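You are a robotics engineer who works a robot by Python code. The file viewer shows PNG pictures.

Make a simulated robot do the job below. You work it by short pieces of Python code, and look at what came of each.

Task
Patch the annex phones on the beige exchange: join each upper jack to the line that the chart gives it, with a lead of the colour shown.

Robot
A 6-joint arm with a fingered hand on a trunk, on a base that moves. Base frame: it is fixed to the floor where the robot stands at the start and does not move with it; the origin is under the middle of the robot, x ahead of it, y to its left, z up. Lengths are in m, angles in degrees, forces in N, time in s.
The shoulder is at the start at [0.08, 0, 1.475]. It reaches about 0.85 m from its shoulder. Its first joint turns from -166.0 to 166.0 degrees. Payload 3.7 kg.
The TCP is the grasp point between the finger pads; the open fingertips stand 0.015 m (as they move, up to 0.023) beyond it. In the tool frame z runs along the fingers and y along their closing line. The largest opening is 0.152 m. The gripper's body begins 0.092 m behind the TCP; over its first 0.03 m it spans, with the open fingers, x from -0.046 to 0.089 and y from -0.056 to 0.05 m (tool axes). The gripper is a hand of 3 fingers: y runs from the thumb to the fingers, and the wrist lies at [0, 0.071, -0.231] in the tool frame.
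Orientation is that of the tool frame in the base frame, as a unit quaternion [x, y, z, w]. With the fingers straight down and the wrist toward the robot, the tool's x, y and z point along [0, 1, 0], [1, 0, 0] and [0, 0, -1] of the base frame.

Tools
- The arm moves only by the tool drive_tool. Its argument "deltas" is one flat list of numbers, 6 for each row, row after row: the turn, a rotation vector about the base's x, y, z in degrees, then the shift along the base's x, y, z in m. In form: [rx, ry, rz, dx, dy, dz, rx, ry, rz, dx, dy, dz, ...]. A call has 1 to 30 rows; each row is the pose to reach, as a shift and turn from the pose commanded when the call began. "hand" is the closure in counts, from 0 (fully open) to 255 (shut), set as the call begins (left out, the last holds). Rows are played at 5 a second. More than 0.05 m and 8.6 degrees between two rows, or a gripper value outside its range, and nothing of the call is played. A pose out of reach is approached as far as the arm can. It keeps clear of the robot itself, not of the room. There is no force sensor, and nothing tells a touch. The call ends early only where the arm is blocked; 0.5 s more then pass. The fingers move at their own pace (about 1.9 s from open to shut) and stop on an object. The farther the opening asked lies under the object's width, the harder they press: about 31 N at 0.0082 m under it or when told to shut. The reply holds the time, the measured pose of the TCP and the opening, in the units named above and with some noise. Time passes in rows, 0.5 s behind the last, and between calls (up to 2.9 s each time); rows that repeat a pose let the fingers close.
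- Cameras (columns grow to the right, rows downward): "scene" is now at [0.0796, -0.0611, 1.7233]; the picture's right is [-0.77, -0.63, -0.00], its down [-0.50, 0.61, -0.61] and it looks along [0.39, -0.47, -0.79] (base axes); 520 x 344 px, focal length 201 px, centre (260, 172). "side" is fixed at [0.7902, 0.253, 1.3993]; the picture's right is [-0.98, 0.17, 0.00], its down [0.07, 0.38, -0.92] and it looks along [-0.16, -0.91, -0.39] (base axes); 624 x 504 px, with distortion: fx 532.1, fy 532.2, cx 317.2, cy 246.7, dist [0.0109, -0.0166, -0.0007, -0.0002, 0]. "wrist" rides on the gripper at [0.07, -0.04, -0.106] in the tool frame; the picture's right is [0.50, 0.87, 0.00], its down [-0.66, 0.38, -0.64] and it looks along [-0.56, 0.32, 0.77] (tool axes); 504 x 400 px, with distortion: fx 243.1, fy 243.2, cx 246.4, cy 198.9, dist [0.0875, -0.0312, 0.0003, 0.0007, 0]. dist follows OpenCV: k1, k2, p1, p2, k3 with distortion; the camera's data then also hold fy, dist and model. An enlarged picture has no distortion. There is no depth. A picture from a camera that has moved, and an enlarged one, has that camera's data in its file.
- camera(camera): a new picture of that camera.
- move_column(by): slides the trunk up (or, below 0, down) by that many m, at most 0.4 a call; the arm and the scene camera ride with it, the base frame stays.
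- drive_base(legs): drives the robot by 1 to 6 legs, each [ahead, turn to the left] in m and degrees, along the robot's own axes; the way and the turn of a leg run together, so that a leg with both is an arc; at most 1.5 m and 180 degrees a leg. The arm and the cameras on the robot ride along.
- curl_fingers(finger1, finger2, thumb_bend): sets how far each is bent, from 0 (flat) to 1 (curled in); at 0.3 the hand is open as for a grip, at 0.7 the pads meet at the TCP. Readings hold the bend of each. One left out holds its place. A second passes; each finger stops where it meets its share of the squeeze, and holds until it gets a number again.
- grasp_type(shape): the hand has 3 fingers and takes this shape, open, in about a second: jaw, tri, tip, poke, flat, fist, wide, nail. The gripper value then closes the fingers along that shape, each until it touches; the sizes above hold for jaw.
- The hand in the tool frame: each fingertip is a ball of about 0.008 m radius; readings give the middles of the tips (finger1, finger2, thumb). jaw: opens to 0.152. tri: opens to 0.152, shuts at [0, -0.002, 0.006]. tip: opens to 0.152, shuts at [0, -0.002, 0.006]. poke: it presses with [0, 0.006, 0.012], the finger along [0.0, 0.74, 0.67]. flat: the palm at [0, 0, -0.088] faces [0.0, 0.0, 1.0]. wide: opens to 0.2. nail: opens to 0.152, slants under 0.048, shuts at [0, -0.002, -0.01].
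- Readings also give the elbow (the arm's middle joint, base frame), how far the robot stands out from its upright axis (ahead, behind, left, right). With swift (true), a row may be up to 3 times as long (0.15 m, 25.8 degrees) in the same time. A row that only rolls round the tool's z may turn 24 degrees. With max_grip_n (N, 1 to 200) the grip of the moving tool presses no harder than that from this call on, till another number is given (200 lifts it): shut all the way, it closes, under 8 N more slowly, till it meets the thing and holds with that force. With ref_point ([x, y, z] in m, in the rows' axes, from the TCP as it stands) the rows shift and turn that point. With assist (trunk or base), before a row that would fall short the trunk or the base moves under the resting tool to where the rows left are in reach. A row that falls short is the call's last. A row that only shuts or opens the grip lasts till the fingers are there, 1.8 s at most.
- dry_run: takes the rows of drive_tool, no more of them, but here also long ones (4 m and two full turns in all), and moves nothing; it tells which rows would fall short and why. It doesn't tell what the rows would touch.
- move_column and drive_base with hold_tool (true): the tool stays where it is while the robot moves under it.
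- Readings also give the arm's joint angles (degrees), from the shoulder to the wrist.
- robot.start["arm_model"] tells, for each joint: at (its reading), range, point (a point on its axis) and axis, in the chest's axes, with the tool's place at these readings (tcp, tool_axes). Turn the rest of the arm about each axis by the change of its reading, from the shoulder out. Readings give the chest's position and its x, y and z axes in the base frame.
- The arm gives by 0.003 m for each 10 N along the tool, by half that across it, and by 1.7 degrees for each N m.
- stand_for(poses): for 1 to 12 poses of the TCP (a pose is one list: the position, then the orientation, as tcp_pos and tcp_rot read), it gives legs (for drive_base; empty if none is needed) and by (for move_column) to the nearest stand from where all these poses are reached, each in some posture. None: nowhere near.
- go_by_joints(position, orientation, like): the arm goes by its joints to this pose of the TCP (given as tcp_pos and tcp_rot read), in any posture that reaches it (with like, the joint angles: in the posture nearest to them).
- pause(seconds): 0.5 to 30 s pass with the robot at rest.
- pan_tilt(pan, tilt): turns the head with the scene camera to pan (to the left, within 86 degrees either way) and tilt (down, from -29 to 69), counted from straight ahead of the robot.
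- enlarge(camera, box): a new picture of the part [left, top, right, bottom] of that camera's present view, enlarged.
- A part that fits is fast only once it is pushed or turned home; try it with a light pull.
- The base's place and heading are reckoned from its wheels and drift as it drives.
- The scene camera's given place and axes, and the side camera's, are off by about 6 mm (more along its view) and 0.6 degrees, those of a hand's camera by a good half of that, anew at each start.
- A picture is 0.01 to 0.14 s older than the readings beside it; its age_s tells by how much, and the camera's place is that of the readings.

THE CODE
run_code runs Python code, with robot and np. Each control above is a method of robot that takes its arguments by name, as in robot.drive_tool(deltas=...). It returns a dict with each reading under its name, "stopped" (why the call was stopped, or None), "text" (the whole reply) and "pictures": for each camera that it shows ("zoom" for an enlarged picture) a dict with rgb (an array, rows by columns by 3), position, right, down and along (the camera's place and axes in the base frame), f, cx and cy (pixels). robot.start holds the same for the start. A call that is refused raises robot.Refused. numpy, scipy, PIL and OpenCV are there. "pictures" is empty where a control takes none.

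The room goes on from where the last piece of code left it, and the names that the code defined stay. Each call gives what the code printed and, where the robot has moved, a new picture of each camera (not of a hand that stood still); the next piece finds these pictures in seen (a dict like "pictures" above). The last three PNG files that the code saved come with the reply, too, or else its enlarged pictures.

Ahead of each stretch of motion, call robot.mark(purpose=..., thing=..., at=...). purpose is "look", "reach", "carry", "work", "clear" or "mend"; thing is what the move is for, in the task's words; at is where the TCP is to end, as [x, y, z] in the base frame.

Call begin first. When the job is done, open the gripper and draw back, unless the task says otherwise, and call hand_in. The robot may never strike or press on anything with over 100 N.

Request:
begin()

```text
The code runs in /workdir/runs/start0.
time_s: 0.0
tcp_pos: [0.2138, -0.5511, 1.173]
tcp_rot: [0.707, 0.707, 0.001, 0.0]
gripper_width: 0.1516
shape: jaw
bend: [0.3, 0.3, 0.3]
fingertips: [[0.0724, 0.0417, 0.0057], [-0.0729, 0.042, 0.006], [0.0005, -0.0837, 0.0065]]
joint angles: [69.7, 65.7, 0.0, 40.1, -41.7, -115.0, -84.8]
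elbow: [0.1935, -0.3052, 1.3676]
trunk travel left (down, up): [-0.835, 0.005]
robot x, y, heading: [0.0033, 0.0011, -0.1]
stands out: [0.338, 0.268, 0.304, 0.636]
chest position: [-0.0002, -0.001, 1.474]
chest axes: [[1.0, 0.0, 0.0], [0.0, 1.0, 0.0002], [0.0, -0.0002, 1.0]]
head pan, tilt: [-50.8, 52.2]
at 0 s; pictures: scene, wrist, side
```

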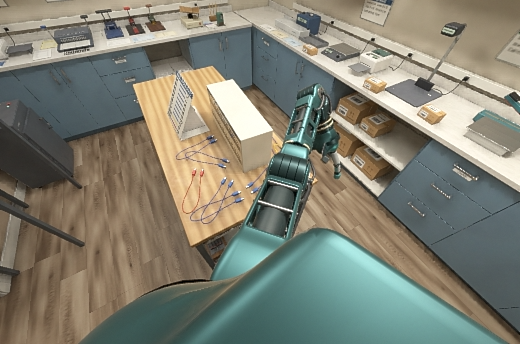

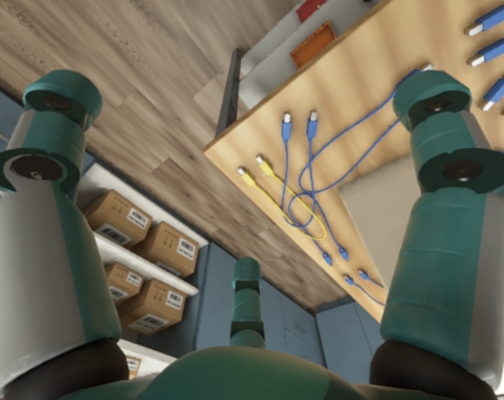

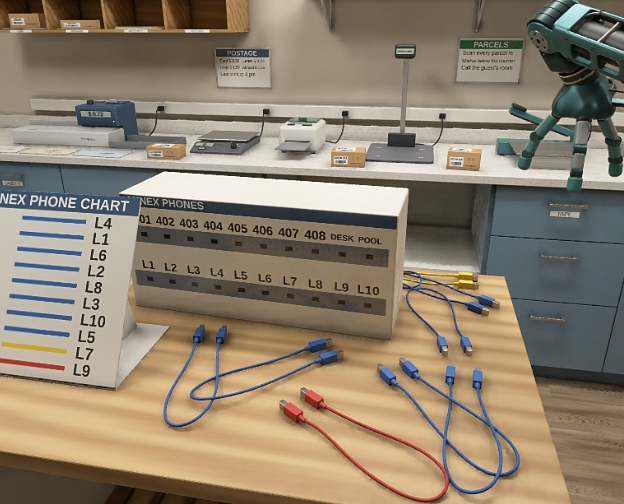

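```python
import numpy as np, cv2
from PIL import Image
s=robot.start
for k,v in s.items():
    if k!='pictures': print(k, v)
for k,p in s['pictures'].items():
    print(k,{a:(b if a!='rgb' else b.shape) for a,b in p.items()})
r=robot.enlarge(camera='side',box=[0,170,208,400])
r=robot.enlarge(camera='side',box=[120,160,420,350])
r=robot.enlarge(camera='scene',box=[130,60,330,250])
print({a:(b if a!='rgb' else b.shape) for a,b in r['pictures']['zoom'].items()})
print(r['text'])
```

```text
stopped None
text time_s: 0.0
tcp_pos: [0.2138, -0.5511, 1.173]
tcp_rot: [0.707, 0.707, 0.001, 0.0]
gripper_width: 0.1516
shape: jaw
bend: [0.3, 0.3, 0.3]
fingertips: [[0.0724, 0.0417, 0.0057], [-0.0729, 0.042, 0.006], [0.0005, -0.0837, 0.0065]]
joint angles: [69.7, 65.7, 0.0, 40.1, -41.7, -115.0, -84.8]
elbow: [0.1935, -0.3052, 1.3676]
trunk travel left (down, up): [-0.835, 0.005]
robot x, y, heading: [0.0033, 0.0011, -0.1]
stands out: [0.338, 0.268, 0.304, 0.636]
chest position: [-0.0002, -0.001, 1.474]
chest axes: [[1.0, 0.0, 0.0], [0.0, 1.0, 0.0002], [0.0, -0.0002, 1.0]]
head pan, tilt: [-50.8, 52.2]
time_s 0.0
tcp_pos [0.2138, -0.5511, 1.173]
tcp_rot [0.707, 0.707, 0.001, 0.0]
gripper_width 0.1516
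shape jaw
bend [0.3, 0.3, 0.3]
fingertips [[0.0724, 0.0417, 0.0057], [-0.0729, 0.042, 0.006], [0.0005, -0.0837, 0.0065]]
joint angles [69.7, 65.7, 0.0, 40.1, -41.7, -115.0, -84.8]
elbow [0.1935, -0.3052, 1.3676]
trunk travel left (down, up) [-0.835, 0.005]
robot x, y, heading [0.0033, 0.0011, -0.1]
stands out [0.338, 0.268, 0.304, 0.636]
chest position [-0.0002, -0.001, 1.474]
chest axes [[1.0, 0.0, 0.0], [0.0, 1.0, 0.0002], [0.0, -0.0002, 1.0]]
head pan, tilt [-50.8, 52.2]
arm_model {'at': [69.71, 65.66, 0.0, 40.06, -41.69, -114.98, -84.84], 'range': [[-164.0, 164.0], [-66.0, 124.0], [0.0, 0.0], [2.0, 147.0], [-164.0, 164.0], [-115.0, 55.0], [-172.0, 172.0]], 'point': [[0.08, 0.0003, 0.0983], [0.08, 0.0003, 0.0001], [0.1124, -0.0872, -0.0421], [0.1928, -0.3049, -0.1086], [0.2241, -0.3895, -0.1196], [0.2835, -0.5501, -0.0714], [0.2385, -0.5501, -0.125]], 'axis': [[0.0, -0.0002, -1.0], [-0.938, -0.3468, 0.0001], [0.0, 0.0, 0.0], [-0.938, -0.3468, 0.0001], [0.3338, -0.9028, 0.2712], [-0.7629, -0.0897, 0.6403], [-0.6429, -0.0001, -0.766]], 'slides': [False, False, False, False, False, False, False], 'tcp': [0.2128, -0.5502, -0.3019], 'tool_axes': [[0.0001, 1.0, -0.0002], [1.0, -0.0001, -0.0001], [-0.0001, -0.0002, -1.0]]}
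scene {'position': array([ 0.0796, -0.0611,  1.7233]), 'right': array([-7.747e-01, -6.324e-01, -1.000e-04]), 'down': array([-0.4998,  0.6124, -0.6125]), 'along': array([ 0.3874, -0.4744, -0.7904]), 'f': 201.4, 'cx': 260.0, 'cy': 172.0, 'age_s': 0.03, 'rgb': (344, 520, 3)}
wrist {'position': array([ 0.1725, -0.4792,  1.2775]), 'right': array([8.662e-01, 4.998e-01, 4.000e-04]), 'down': array([ 0.3828, -0.6639,  0.6425]), 'along': array([ 0.3214, -0.5563, -0.7663]), 'f': 243.1, 'cx': 246.4, 'cy': 198.9, 'fy': 243.2, 'dist': array([ 0.0875, -0.0312,  0.0003,  0.0007,  0.    ]), 'model': 'radial', 'age_s': 0.043, 'rgb': (400, 504, 3)}
side {'position': array([0.7902, 0.253 , 1.3993]), 'right': array([-0.9849,  0.1729,  0.    ]), 'down': array([ 0.0668,  0.3808, -0.9222]), 'along': array([-0.1595, -0.9083, -0.3866]), 'f': 532.1, 'cx': 317.2, 'cy': 246.7, 'fy': 532.2, 'dist': array([ 0.0109, -0.0166, -0.0007, -0.0002,  0.    ]), 'model': 'radial', 'age_s': 0.081, 'rgb': (504, 624, 3)}
{'position': array([ 0.0796, -0.0611,  1.7233]), 'right': array([-7.747e-01, -6.324e-01, -1.000e-04]), 'down': array([-0.4998,  0.6124, -0.6125]), 'along': array([ 0.3874, -0.4744, -0.7904]), 'f': 364.7, 'cx': 314.3, 'cy': 202.8, 'age_s': 0.03, 'rgb': (344, 520, 3)}
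1.81 times; it has an f, cx and cy of its own
at 0 s; pictures: 002_zoom.png, 003_zoom.png, 004_zoom.png
```

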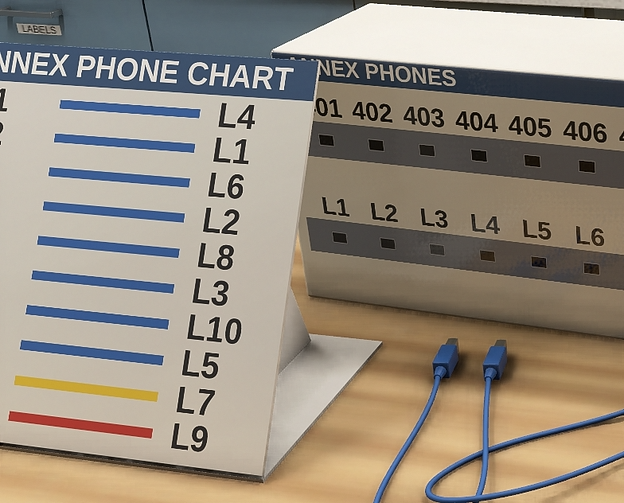

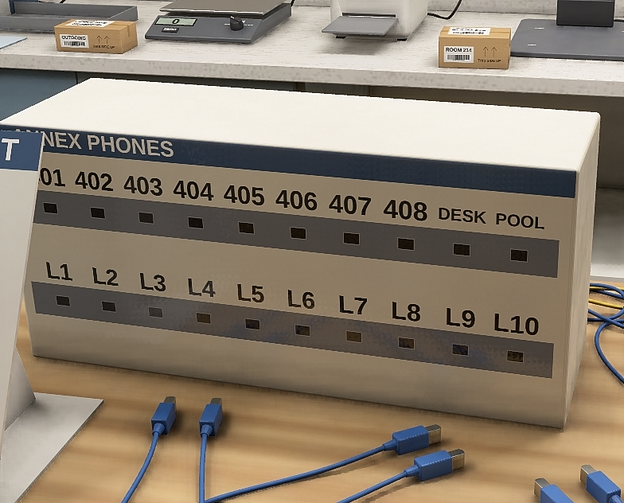

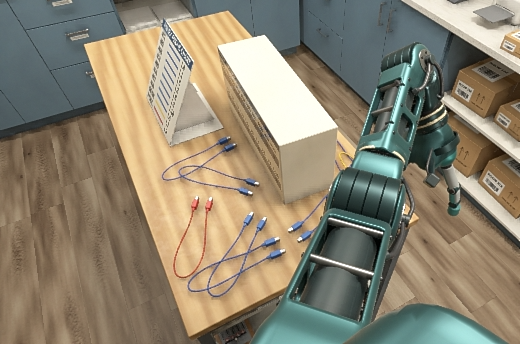

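```python
r=robot.enlarge(camera='scene',box=[150,65,230,145])
r=robot.enlarge(camera='scene',box=[165,125,285,235])
r=robot.enlarge(camera='wrist',box=[200,0,504,330])
```

```text
at 0 s; pictures: 005_zoom.png, 006_zoom.png, 007_zoom.png
```

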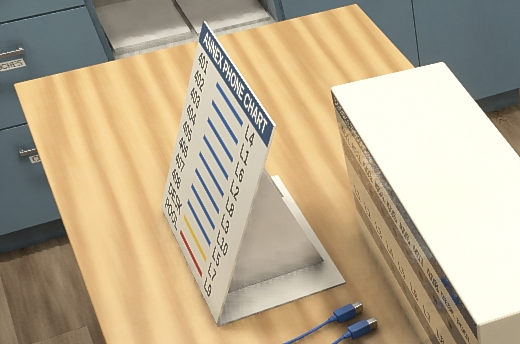

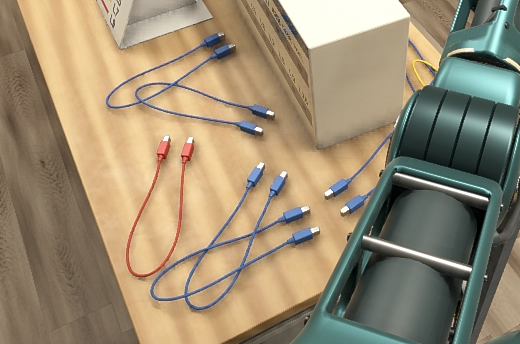

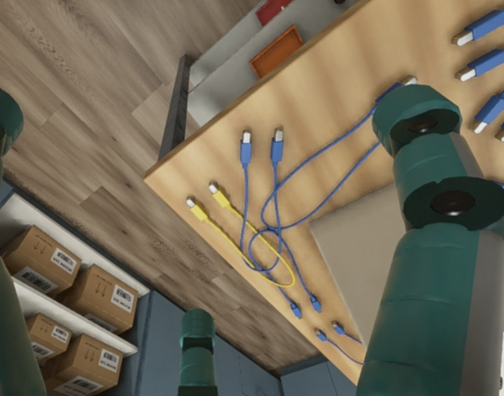

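```python
def zoom(cam,box,name=None,scale=1):
    r=robot.enlarge(camera=cam,box=[int(b) for b in box]); p=r['pictures']['zoom']
    if name:
        im=Image.fromarray(p['rgb'])
        if scale!=1: im=im.resize((int(im.width*scale),int(im.height*scale)),Image.BICUBIC)
        im.save(name)
    return p
Z1=zoom('scene',[160,72,210,122],'a.png',2.5)
Z2=zoom('side',[260,350,364,434],'b.png',2)
Z3=zoom('side',[310,220,414,304+20],'c.png',2)
for z in (Z1,Z2,Z3): print(z['f'],z['cx'],z['cy'])
```

```text
1385.7 776.0 688.0
3188.7 342.9 -618.8
2574.2 95.3 129.0
at 0 s; pictures: a.png, b.png, c.png
```

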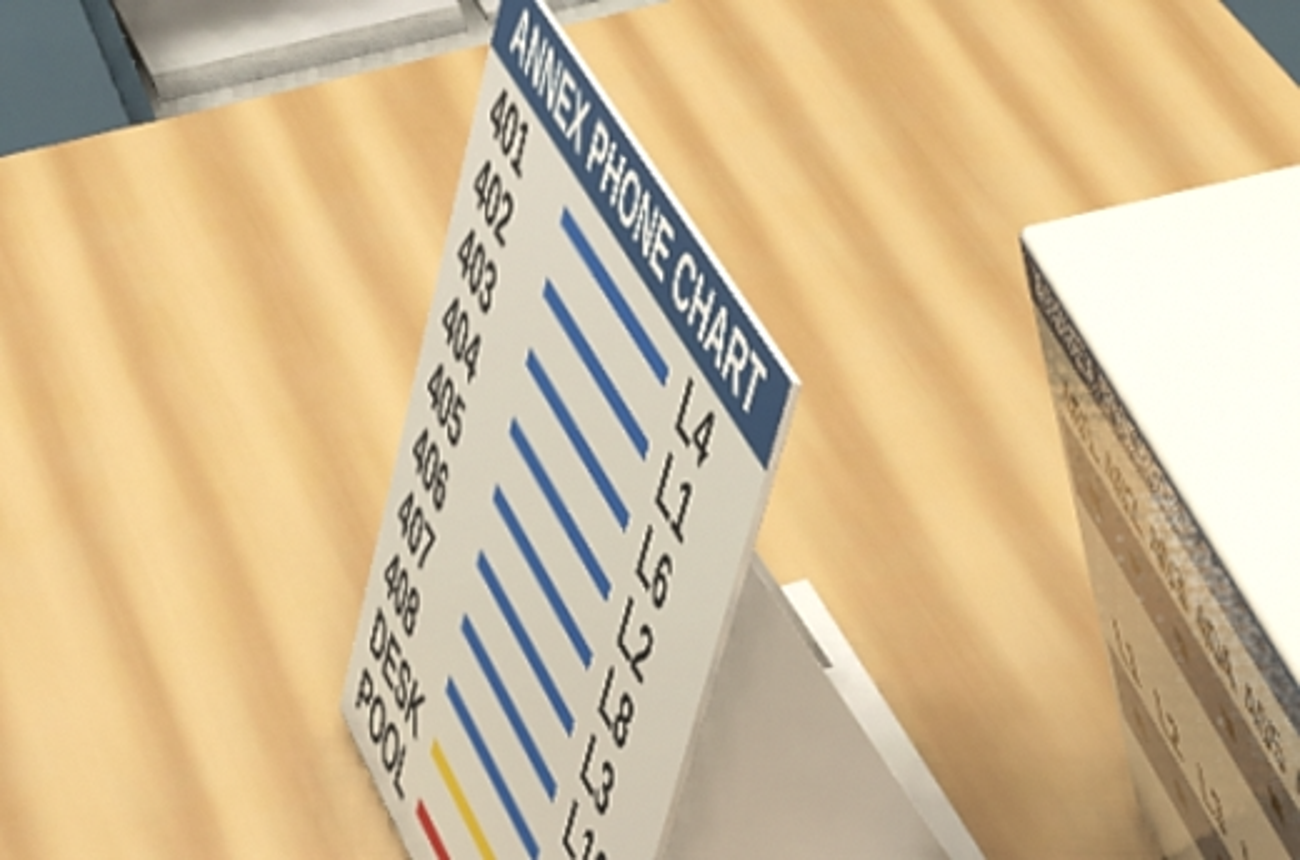

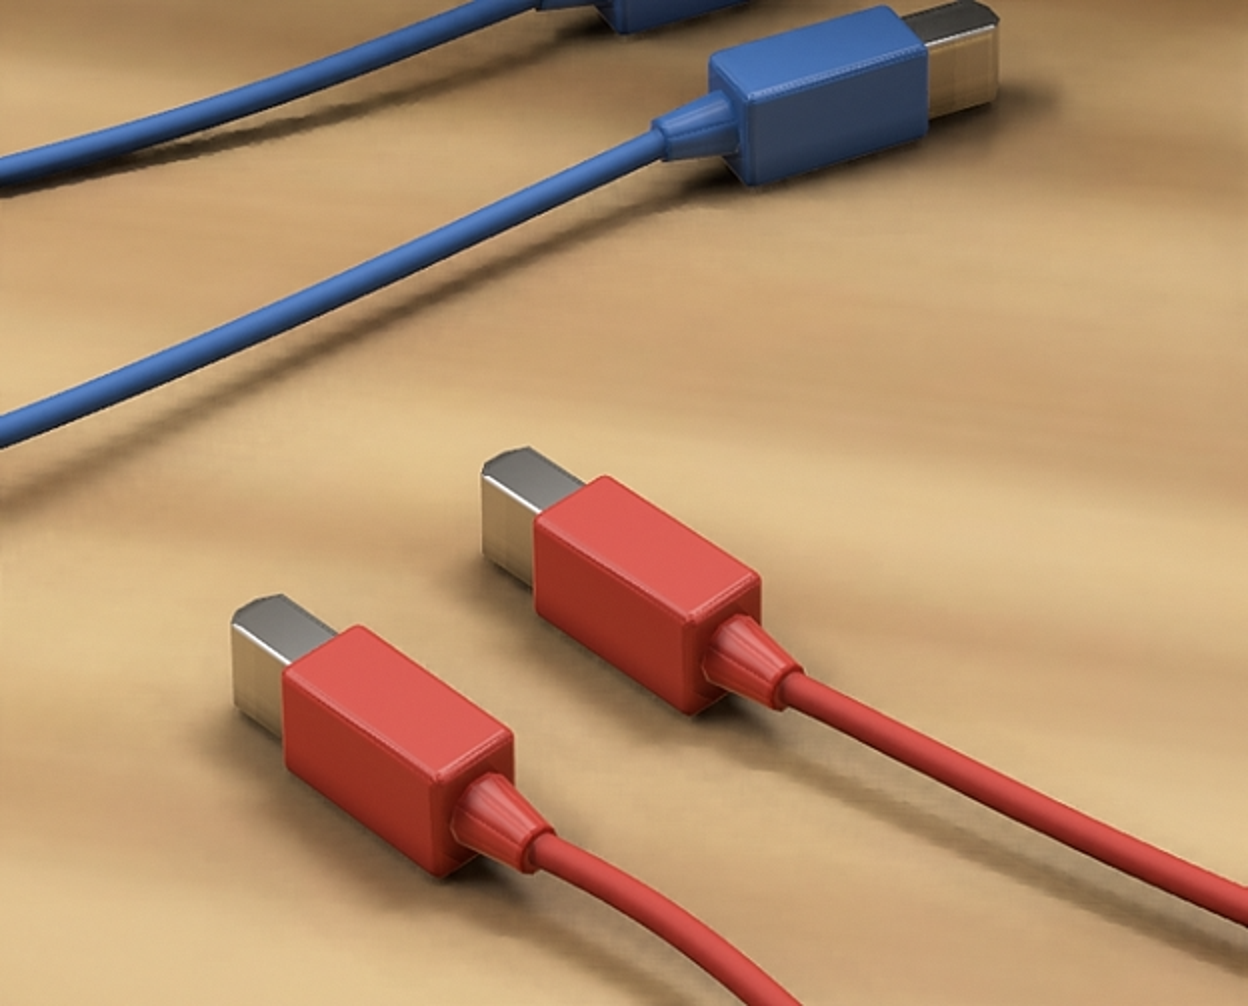

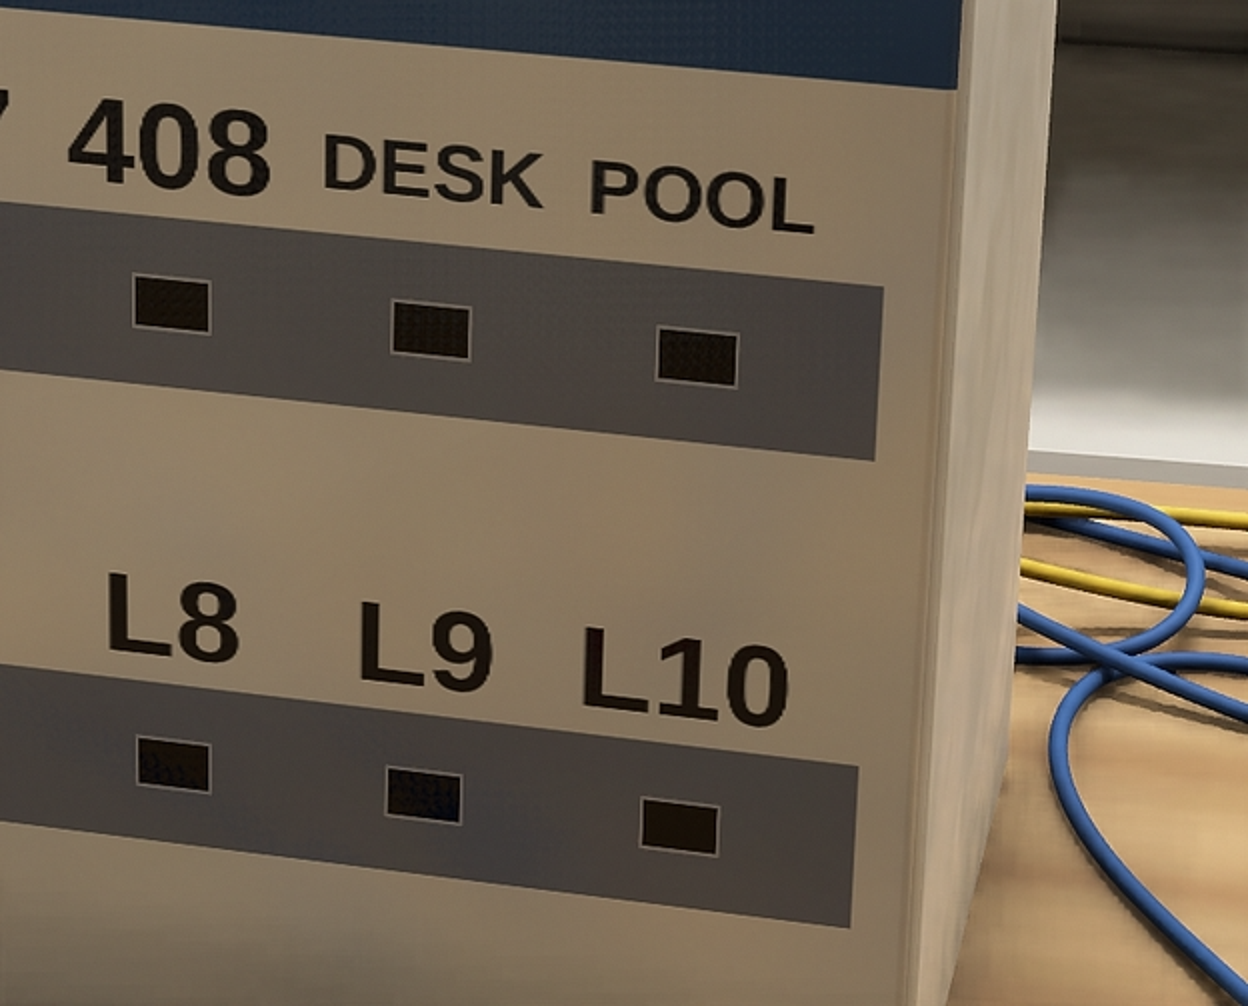

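```python
from scipy.spatial.transform import Rotation as Rot
from scipy.optimize import least_squares
def ray(p,u,v):
    if 'dist' in p and p['dist'] is not None and np.any(p['dist']):
        K=np.array([[p['f'],0,p['cx']],[0,p.get('fy',p['f']),p['cy']],[0,0,1]])
        x,y=cv2.undistortPoints(np.array([[[u,v]]],float),K,np.array(p['dist'],float))[0,0]
    else:
        x=(u-p['cx'])/p['f']; y=(v-p['cy'])/p['f']
    d=x*np.array(p['right'])+y*np.array(p['down'])+np.array(p['along'])
    return np.array(p['position'],float), d/np.linalg.norm(d)
def proj(p,X):
    X=np.atleast_2d(X)-np.array(p['position'])
    c=np.stack([X@p['right'],X@p['down'],X@p['along']],1)
    x=c[:,0]/c[:,2]; y=c[:,1]/c[:,2]
    if 'dist' in p and p['dist'] is not None and np.any(p['dist']):
        k1,k2,p1,p2,k3=p['dist']; r2=x*x+y*y; g=1+k1*r2+k2*r2**2+k3*r2**3
        x,y=x*g+2*p1*x*y+p2*(r2+2*x*x), y*g+p1*(r2+2*y*y)+2*p2*x*y
    return np.stack([p['f']*x+p['cx'],p.get('fy',p['f'])*y+p['cy']],1)
def onz(p,u,v,z):
    o,d=ray(p,u,v); return o+d*(z-o[2])/d[2]
def tri(rays):
    A=np.zeros((3,3));b=np.zeros(3)
    for o,d in rays:
        M=np.eye(3)-np.outer(d,d);A+=M;b+=M@o
    X=np.linalg.solve(A,b)
    return X,[float(np.linalg.norm(np.cross(X-o,d))) for o,d in rays]
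def grid(p,name,scale=2,step=50):
    im=cv2.resize(p['rgb'],None,fx=scale,fy=scale,interpolation=cv2.INTER_CUBIC).copy()
    Image.fromarray(im).save(name)
np.set_printoptions(precision=4,suppress=True,linewidth=160)
SA=zoom('scene',[200,70,290,180],'a.png',2.5)
SB=zoom('scene',[165,150,275,250],'b.png',2.5)
SC=zoom('side',[300,160,560,420],'c.png',2)
for z in (SA,SB,SC): print(z['f'],z['cx'],z['cy'])
```

```text
629.9 306.9 319.0
692.9 397.6 75.7
1030.0 93.7 167.6
at 0 s; pictures: a.png, b.png, c.png
```

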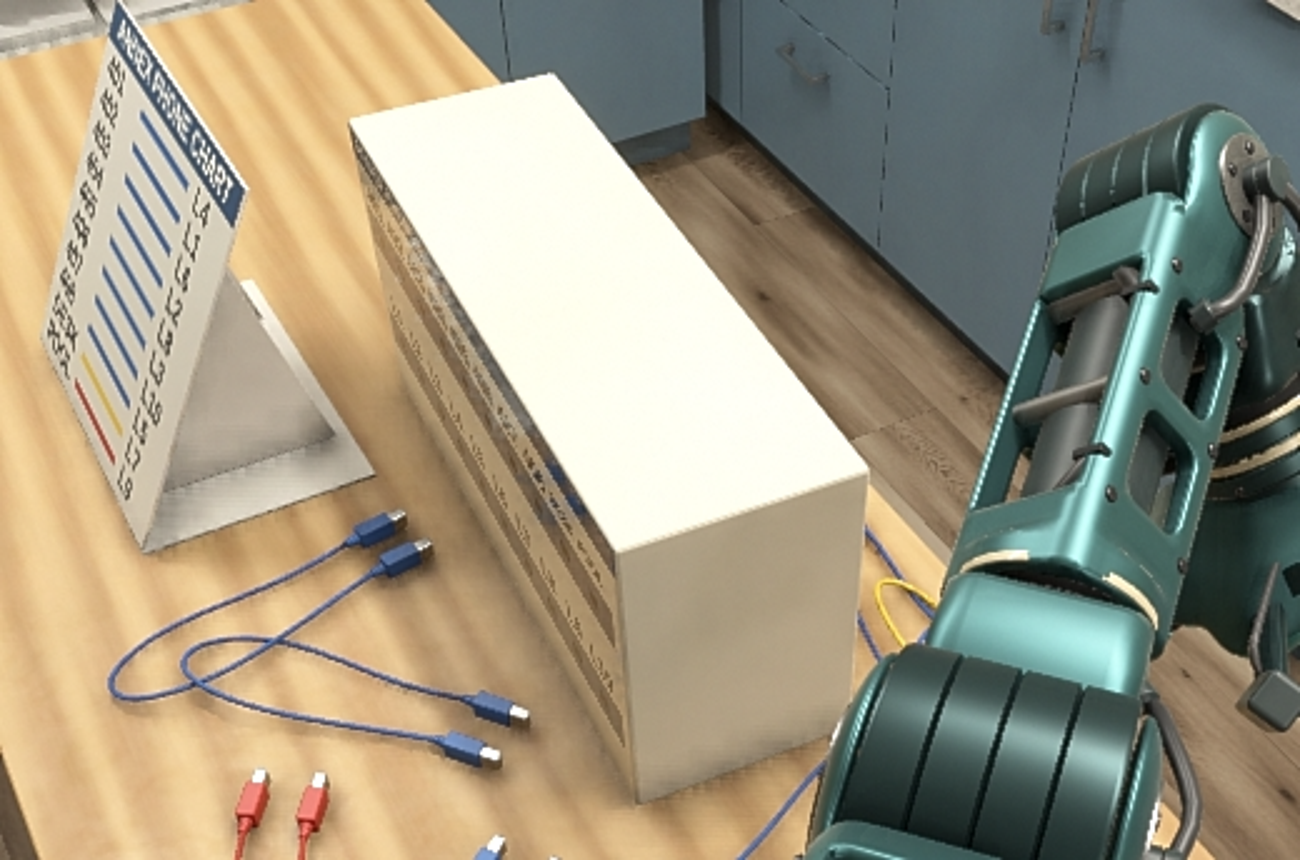

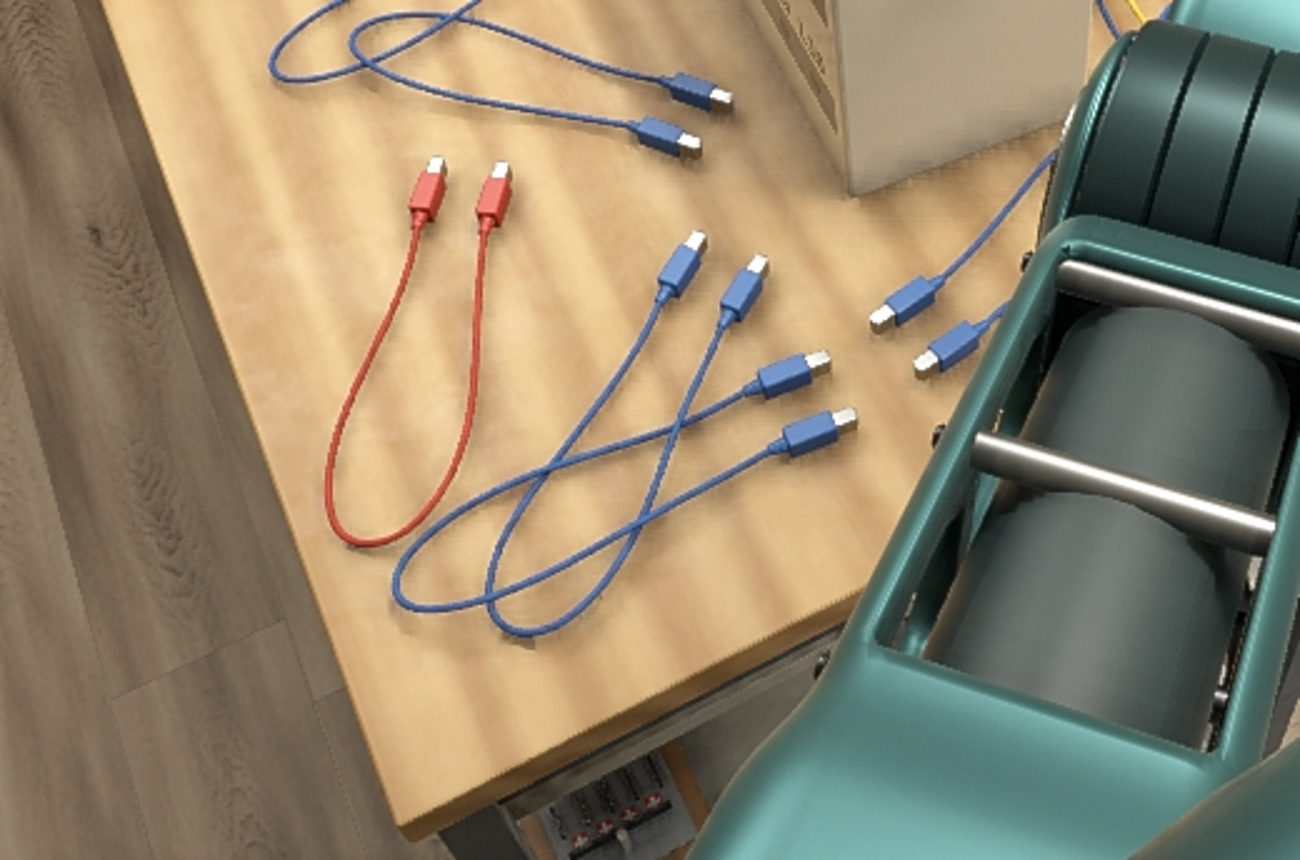

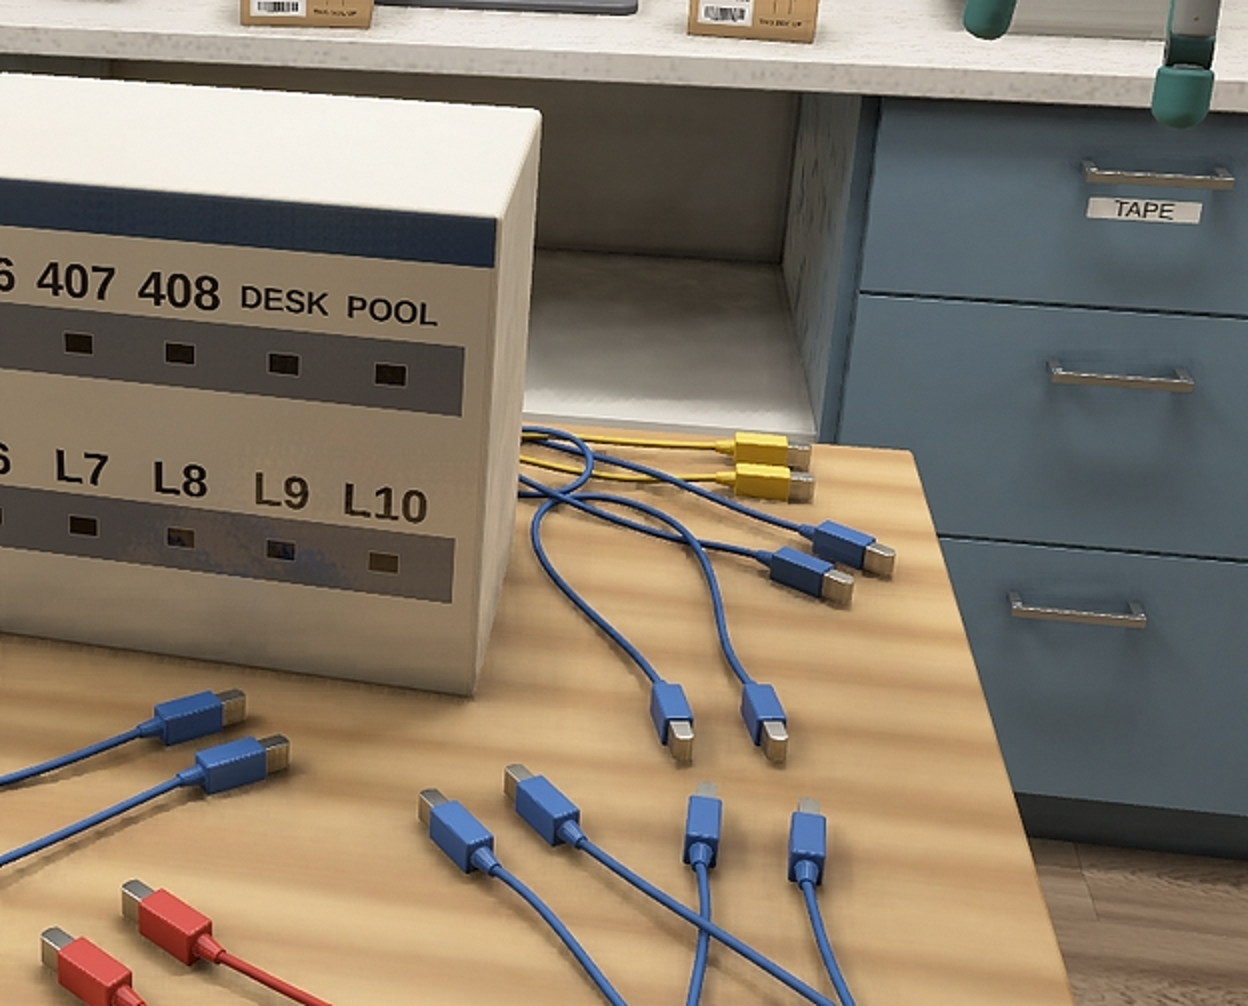

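```python
def R_(p,u,v,s): return ray(p,(u+0.5)/s-0.5,(v+0.5)/s-0.5)
S0=robot.start['pictures']
for n,a,b in [('ftr',R_(SA,620,553,2.5),R_(SC,497,219,2)),('fbr',R_(SA,638,803,2.5),R_(SC,474,695,2)),('btr',R_(SA,867,470,2.5),R_(SC,541,111,2)),
 ('btl',R_(SA,553,73,2.5),ray(S0['side'],163.5,171.5)),('ftl',R_(SA,350,121,2.5),ray(S0['side'],119.5,194.5)),
 ('red1',R_(SB,494,201,2.5),R_(SC,175,927,2)),('red2',R_(SB,428,196,2.5),R_(SC,93,977,2)),
 ('b',R_(SB,680,269,2.5),R_(SC,462,836,2)),('b',R_(SB,743,294,2.5),R_(SC,547,810,2)),
 ('b',R_(SB,784,376,2.5),R_(SC,703,828,2)),('b',R_(SB,810,433,2.5),R_(SC,808,847,2)),
 ('b',R_(SB,909,300,2.5),R_(SC,672,711,2)),('b',R_(SB,953,345,2.5),R_(SC,764,712,2)),
 ('b',R_(SB,692,90,2.5),R_(SC,188,717,2)),('b',R_(SB,660,135,2.5),R_(SC,232,765,2))]:
    print(n,tri([a,b]))
```

```text
ftr (array([ 0.5362, -0.4943,  1.127 ]), [0.004668643549408604, 0.0046686435494085994])
fbr (array([ 0.5367, -0.4876,  0.9094]), [0.0057991892446089, 0.005799189244609013])
btr (array([ 0.4714, -0.6305,  1.1292]), [0.0051461368893768724, 0.0051461368893763884])
btl (array([ 0.917 , -0.8383,  1.128 ]), [0.005796507761756314, 0.005796507761756103])
ftl (array([ 0.981 , -0.698 ,  1.1269]), [0.007289811720589155, 0.007289811720589755])
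red1 (array([ 0.6927, -0.3492,  0.9152]), [0.005640471230084844, 0.005640471230084794])
red2 (array([ 0.7256, -0.3273,  0.9153]), [0.005501651516030936, 0.005501651516030983])
b (array([ 0.574 , -0.3839,  0.9148]), [0.005610831053025205, 0.0056108310530251365])
b (array([ 0.5353, -0.395 ,  0.9137]), [0.005120584937130517, 0.00512058493713051])
b (array([ 0.4801, -0.3703,  0.9152]), [0.004424004980595491, 0.0044240049805954725])
b (array([ 0.445 , -0.3531,  0.9147]), [0.004830845688328657, 0.004830845688328553])
b (array([ 0.46  , -0.4509,  0.9149]), [0.004615824890340552, 0.004615824890340592])
b (array([ 0.4217, -0.4436,  0.9148]), [0.004683864534019649, 0.004683864534019591])
b (array([ 0.6643, -0.4834,  0.9152]), [0.005645047422229468, 0.0056450474222294765])
b (array([ 0.653 , -0.4452,  0.9158]), [0.005947262795225593, 0.005947262795225627])
at 0 s; pictures: none, as the robot has not moved
```

```python
P1=zoom('side',[425,326,485,374],'a.png',2)
P2=zoom('side',[440,262,510,322],'b.png',2)
P3=zoom('side',[335,238,385,278+40],'c.png',2)
for z in (P1,P2,P3): print(z['f'],z['cx'],z['cy'])
```

```text
5537.8 -1121.6 -823.1
4458.1 -1009.6 -128.1
3345.9 42.6 54.7
at 0 s; pictures: a.png, b.png, c.png
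```

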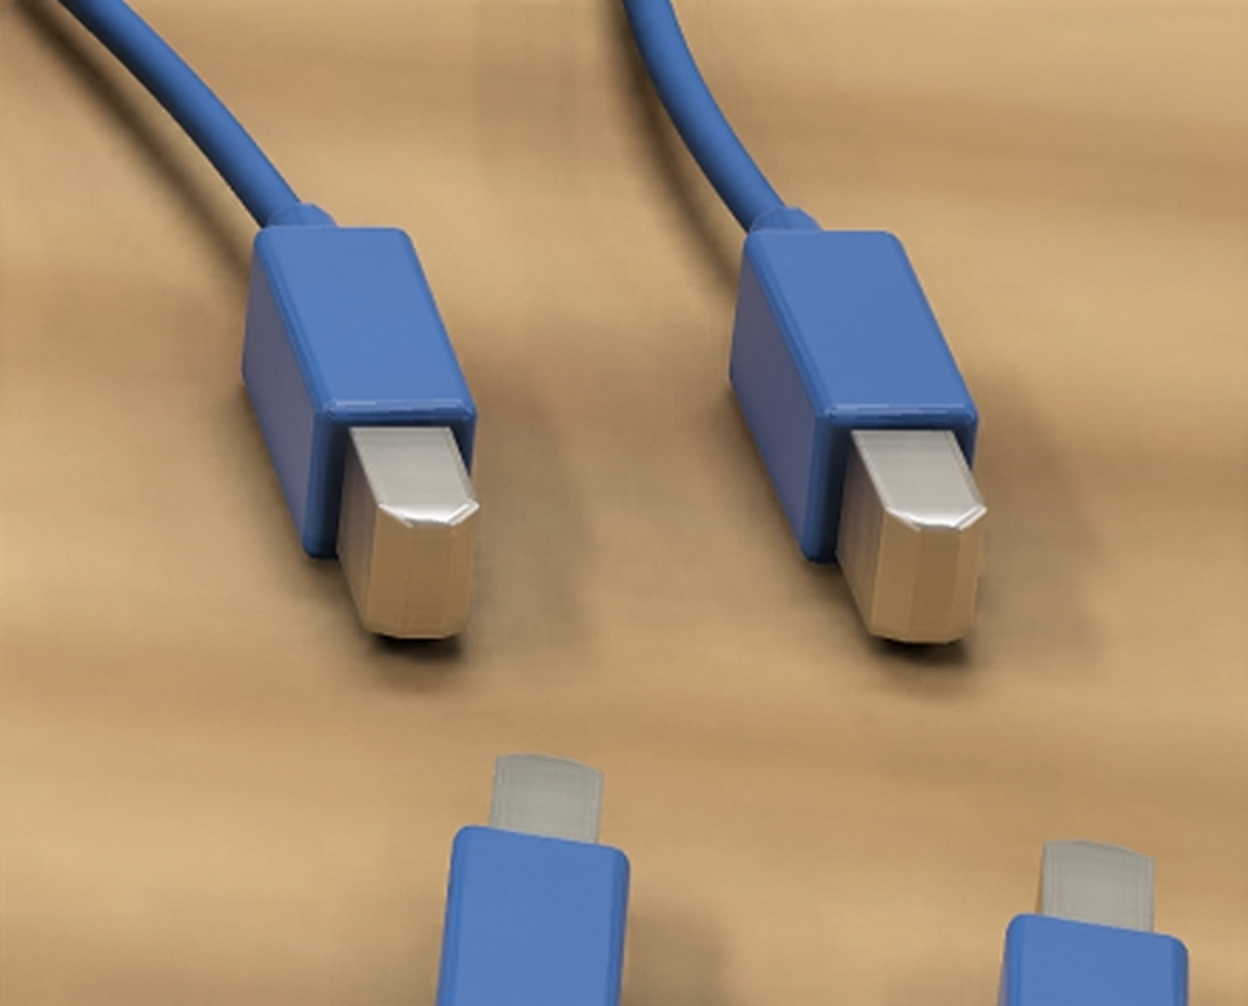

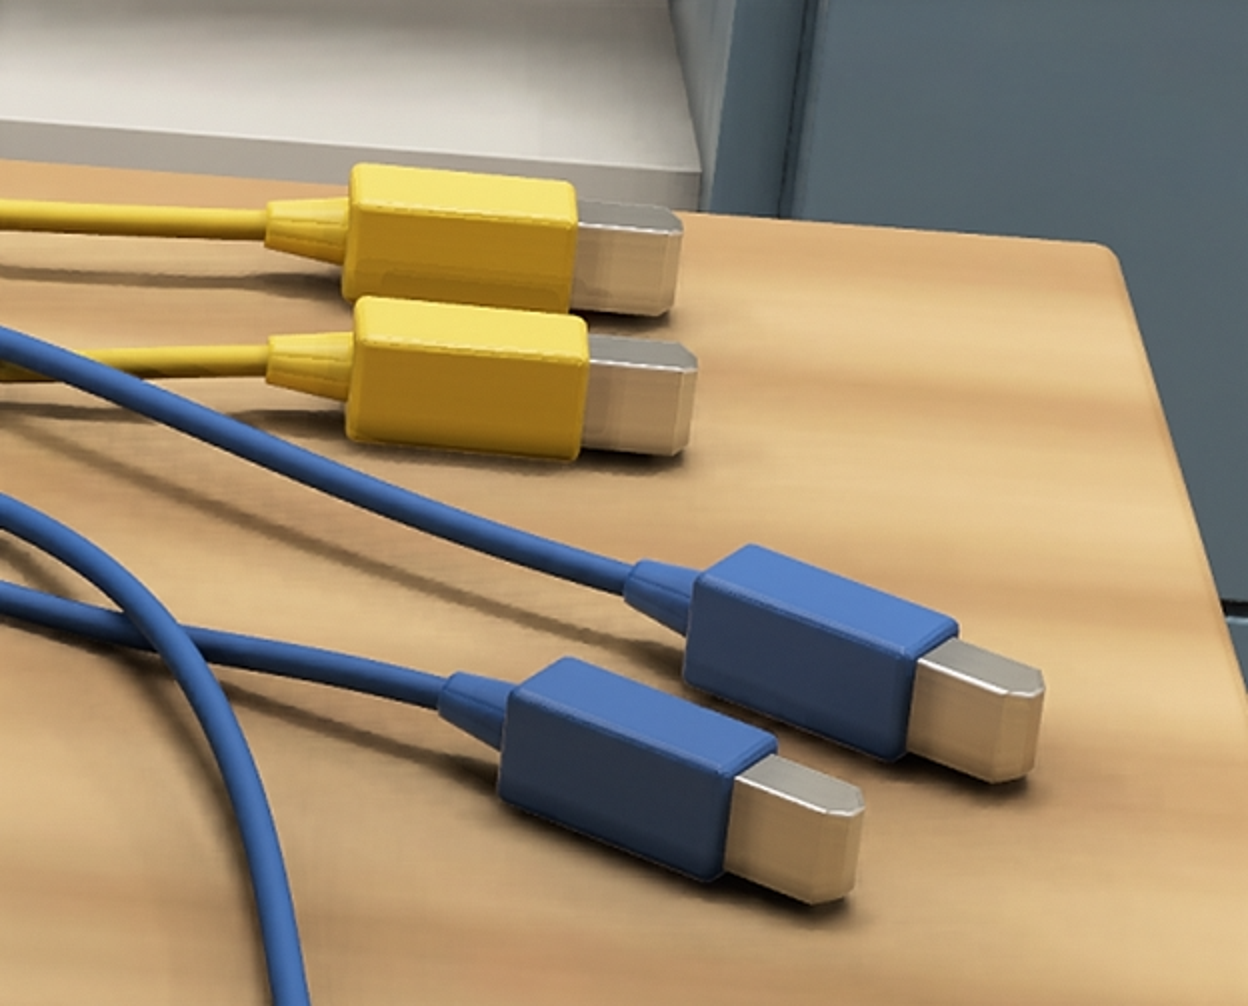

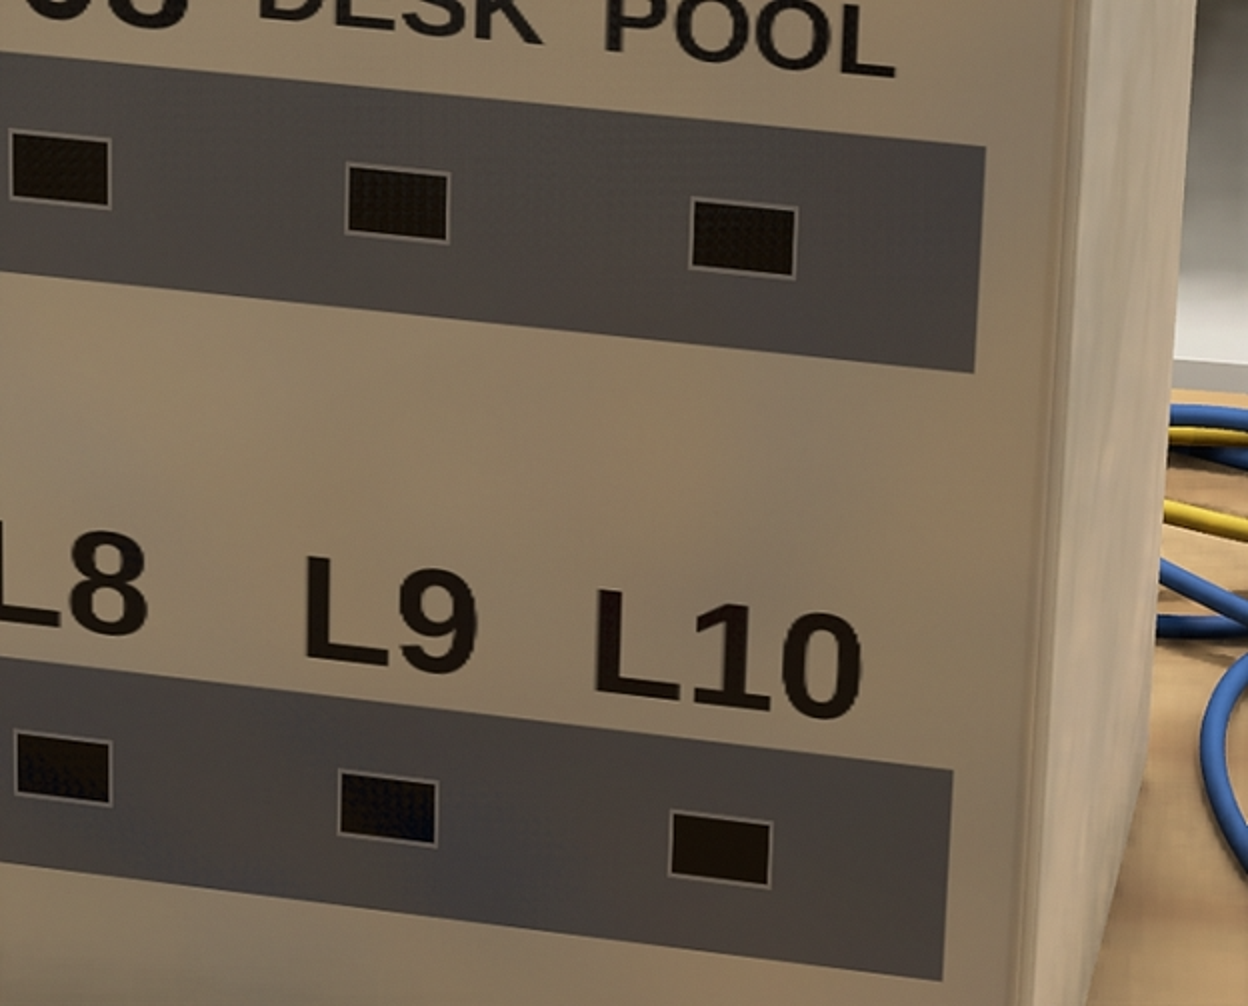

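```python
import time
H1=zoom('side',[500,50,624,200],'a.png',2)
H2=zoom('scene',[295,110,355,190],'b.png',2)
Image.fromarray(cv2.resize(S0['wrist']['rgb'],None,fx=2.4,fy=2.4,interpolation=cv2.INTER_CUBIC)).save('c.png')
for z in (H1,H2): print(z['f'],z['cx'],z['cy'])
```

```text
1787.6 -457.8 659.1
866.1 -19.5 266.6
at 0 s; pictures: a.png, b.png, c.png
```

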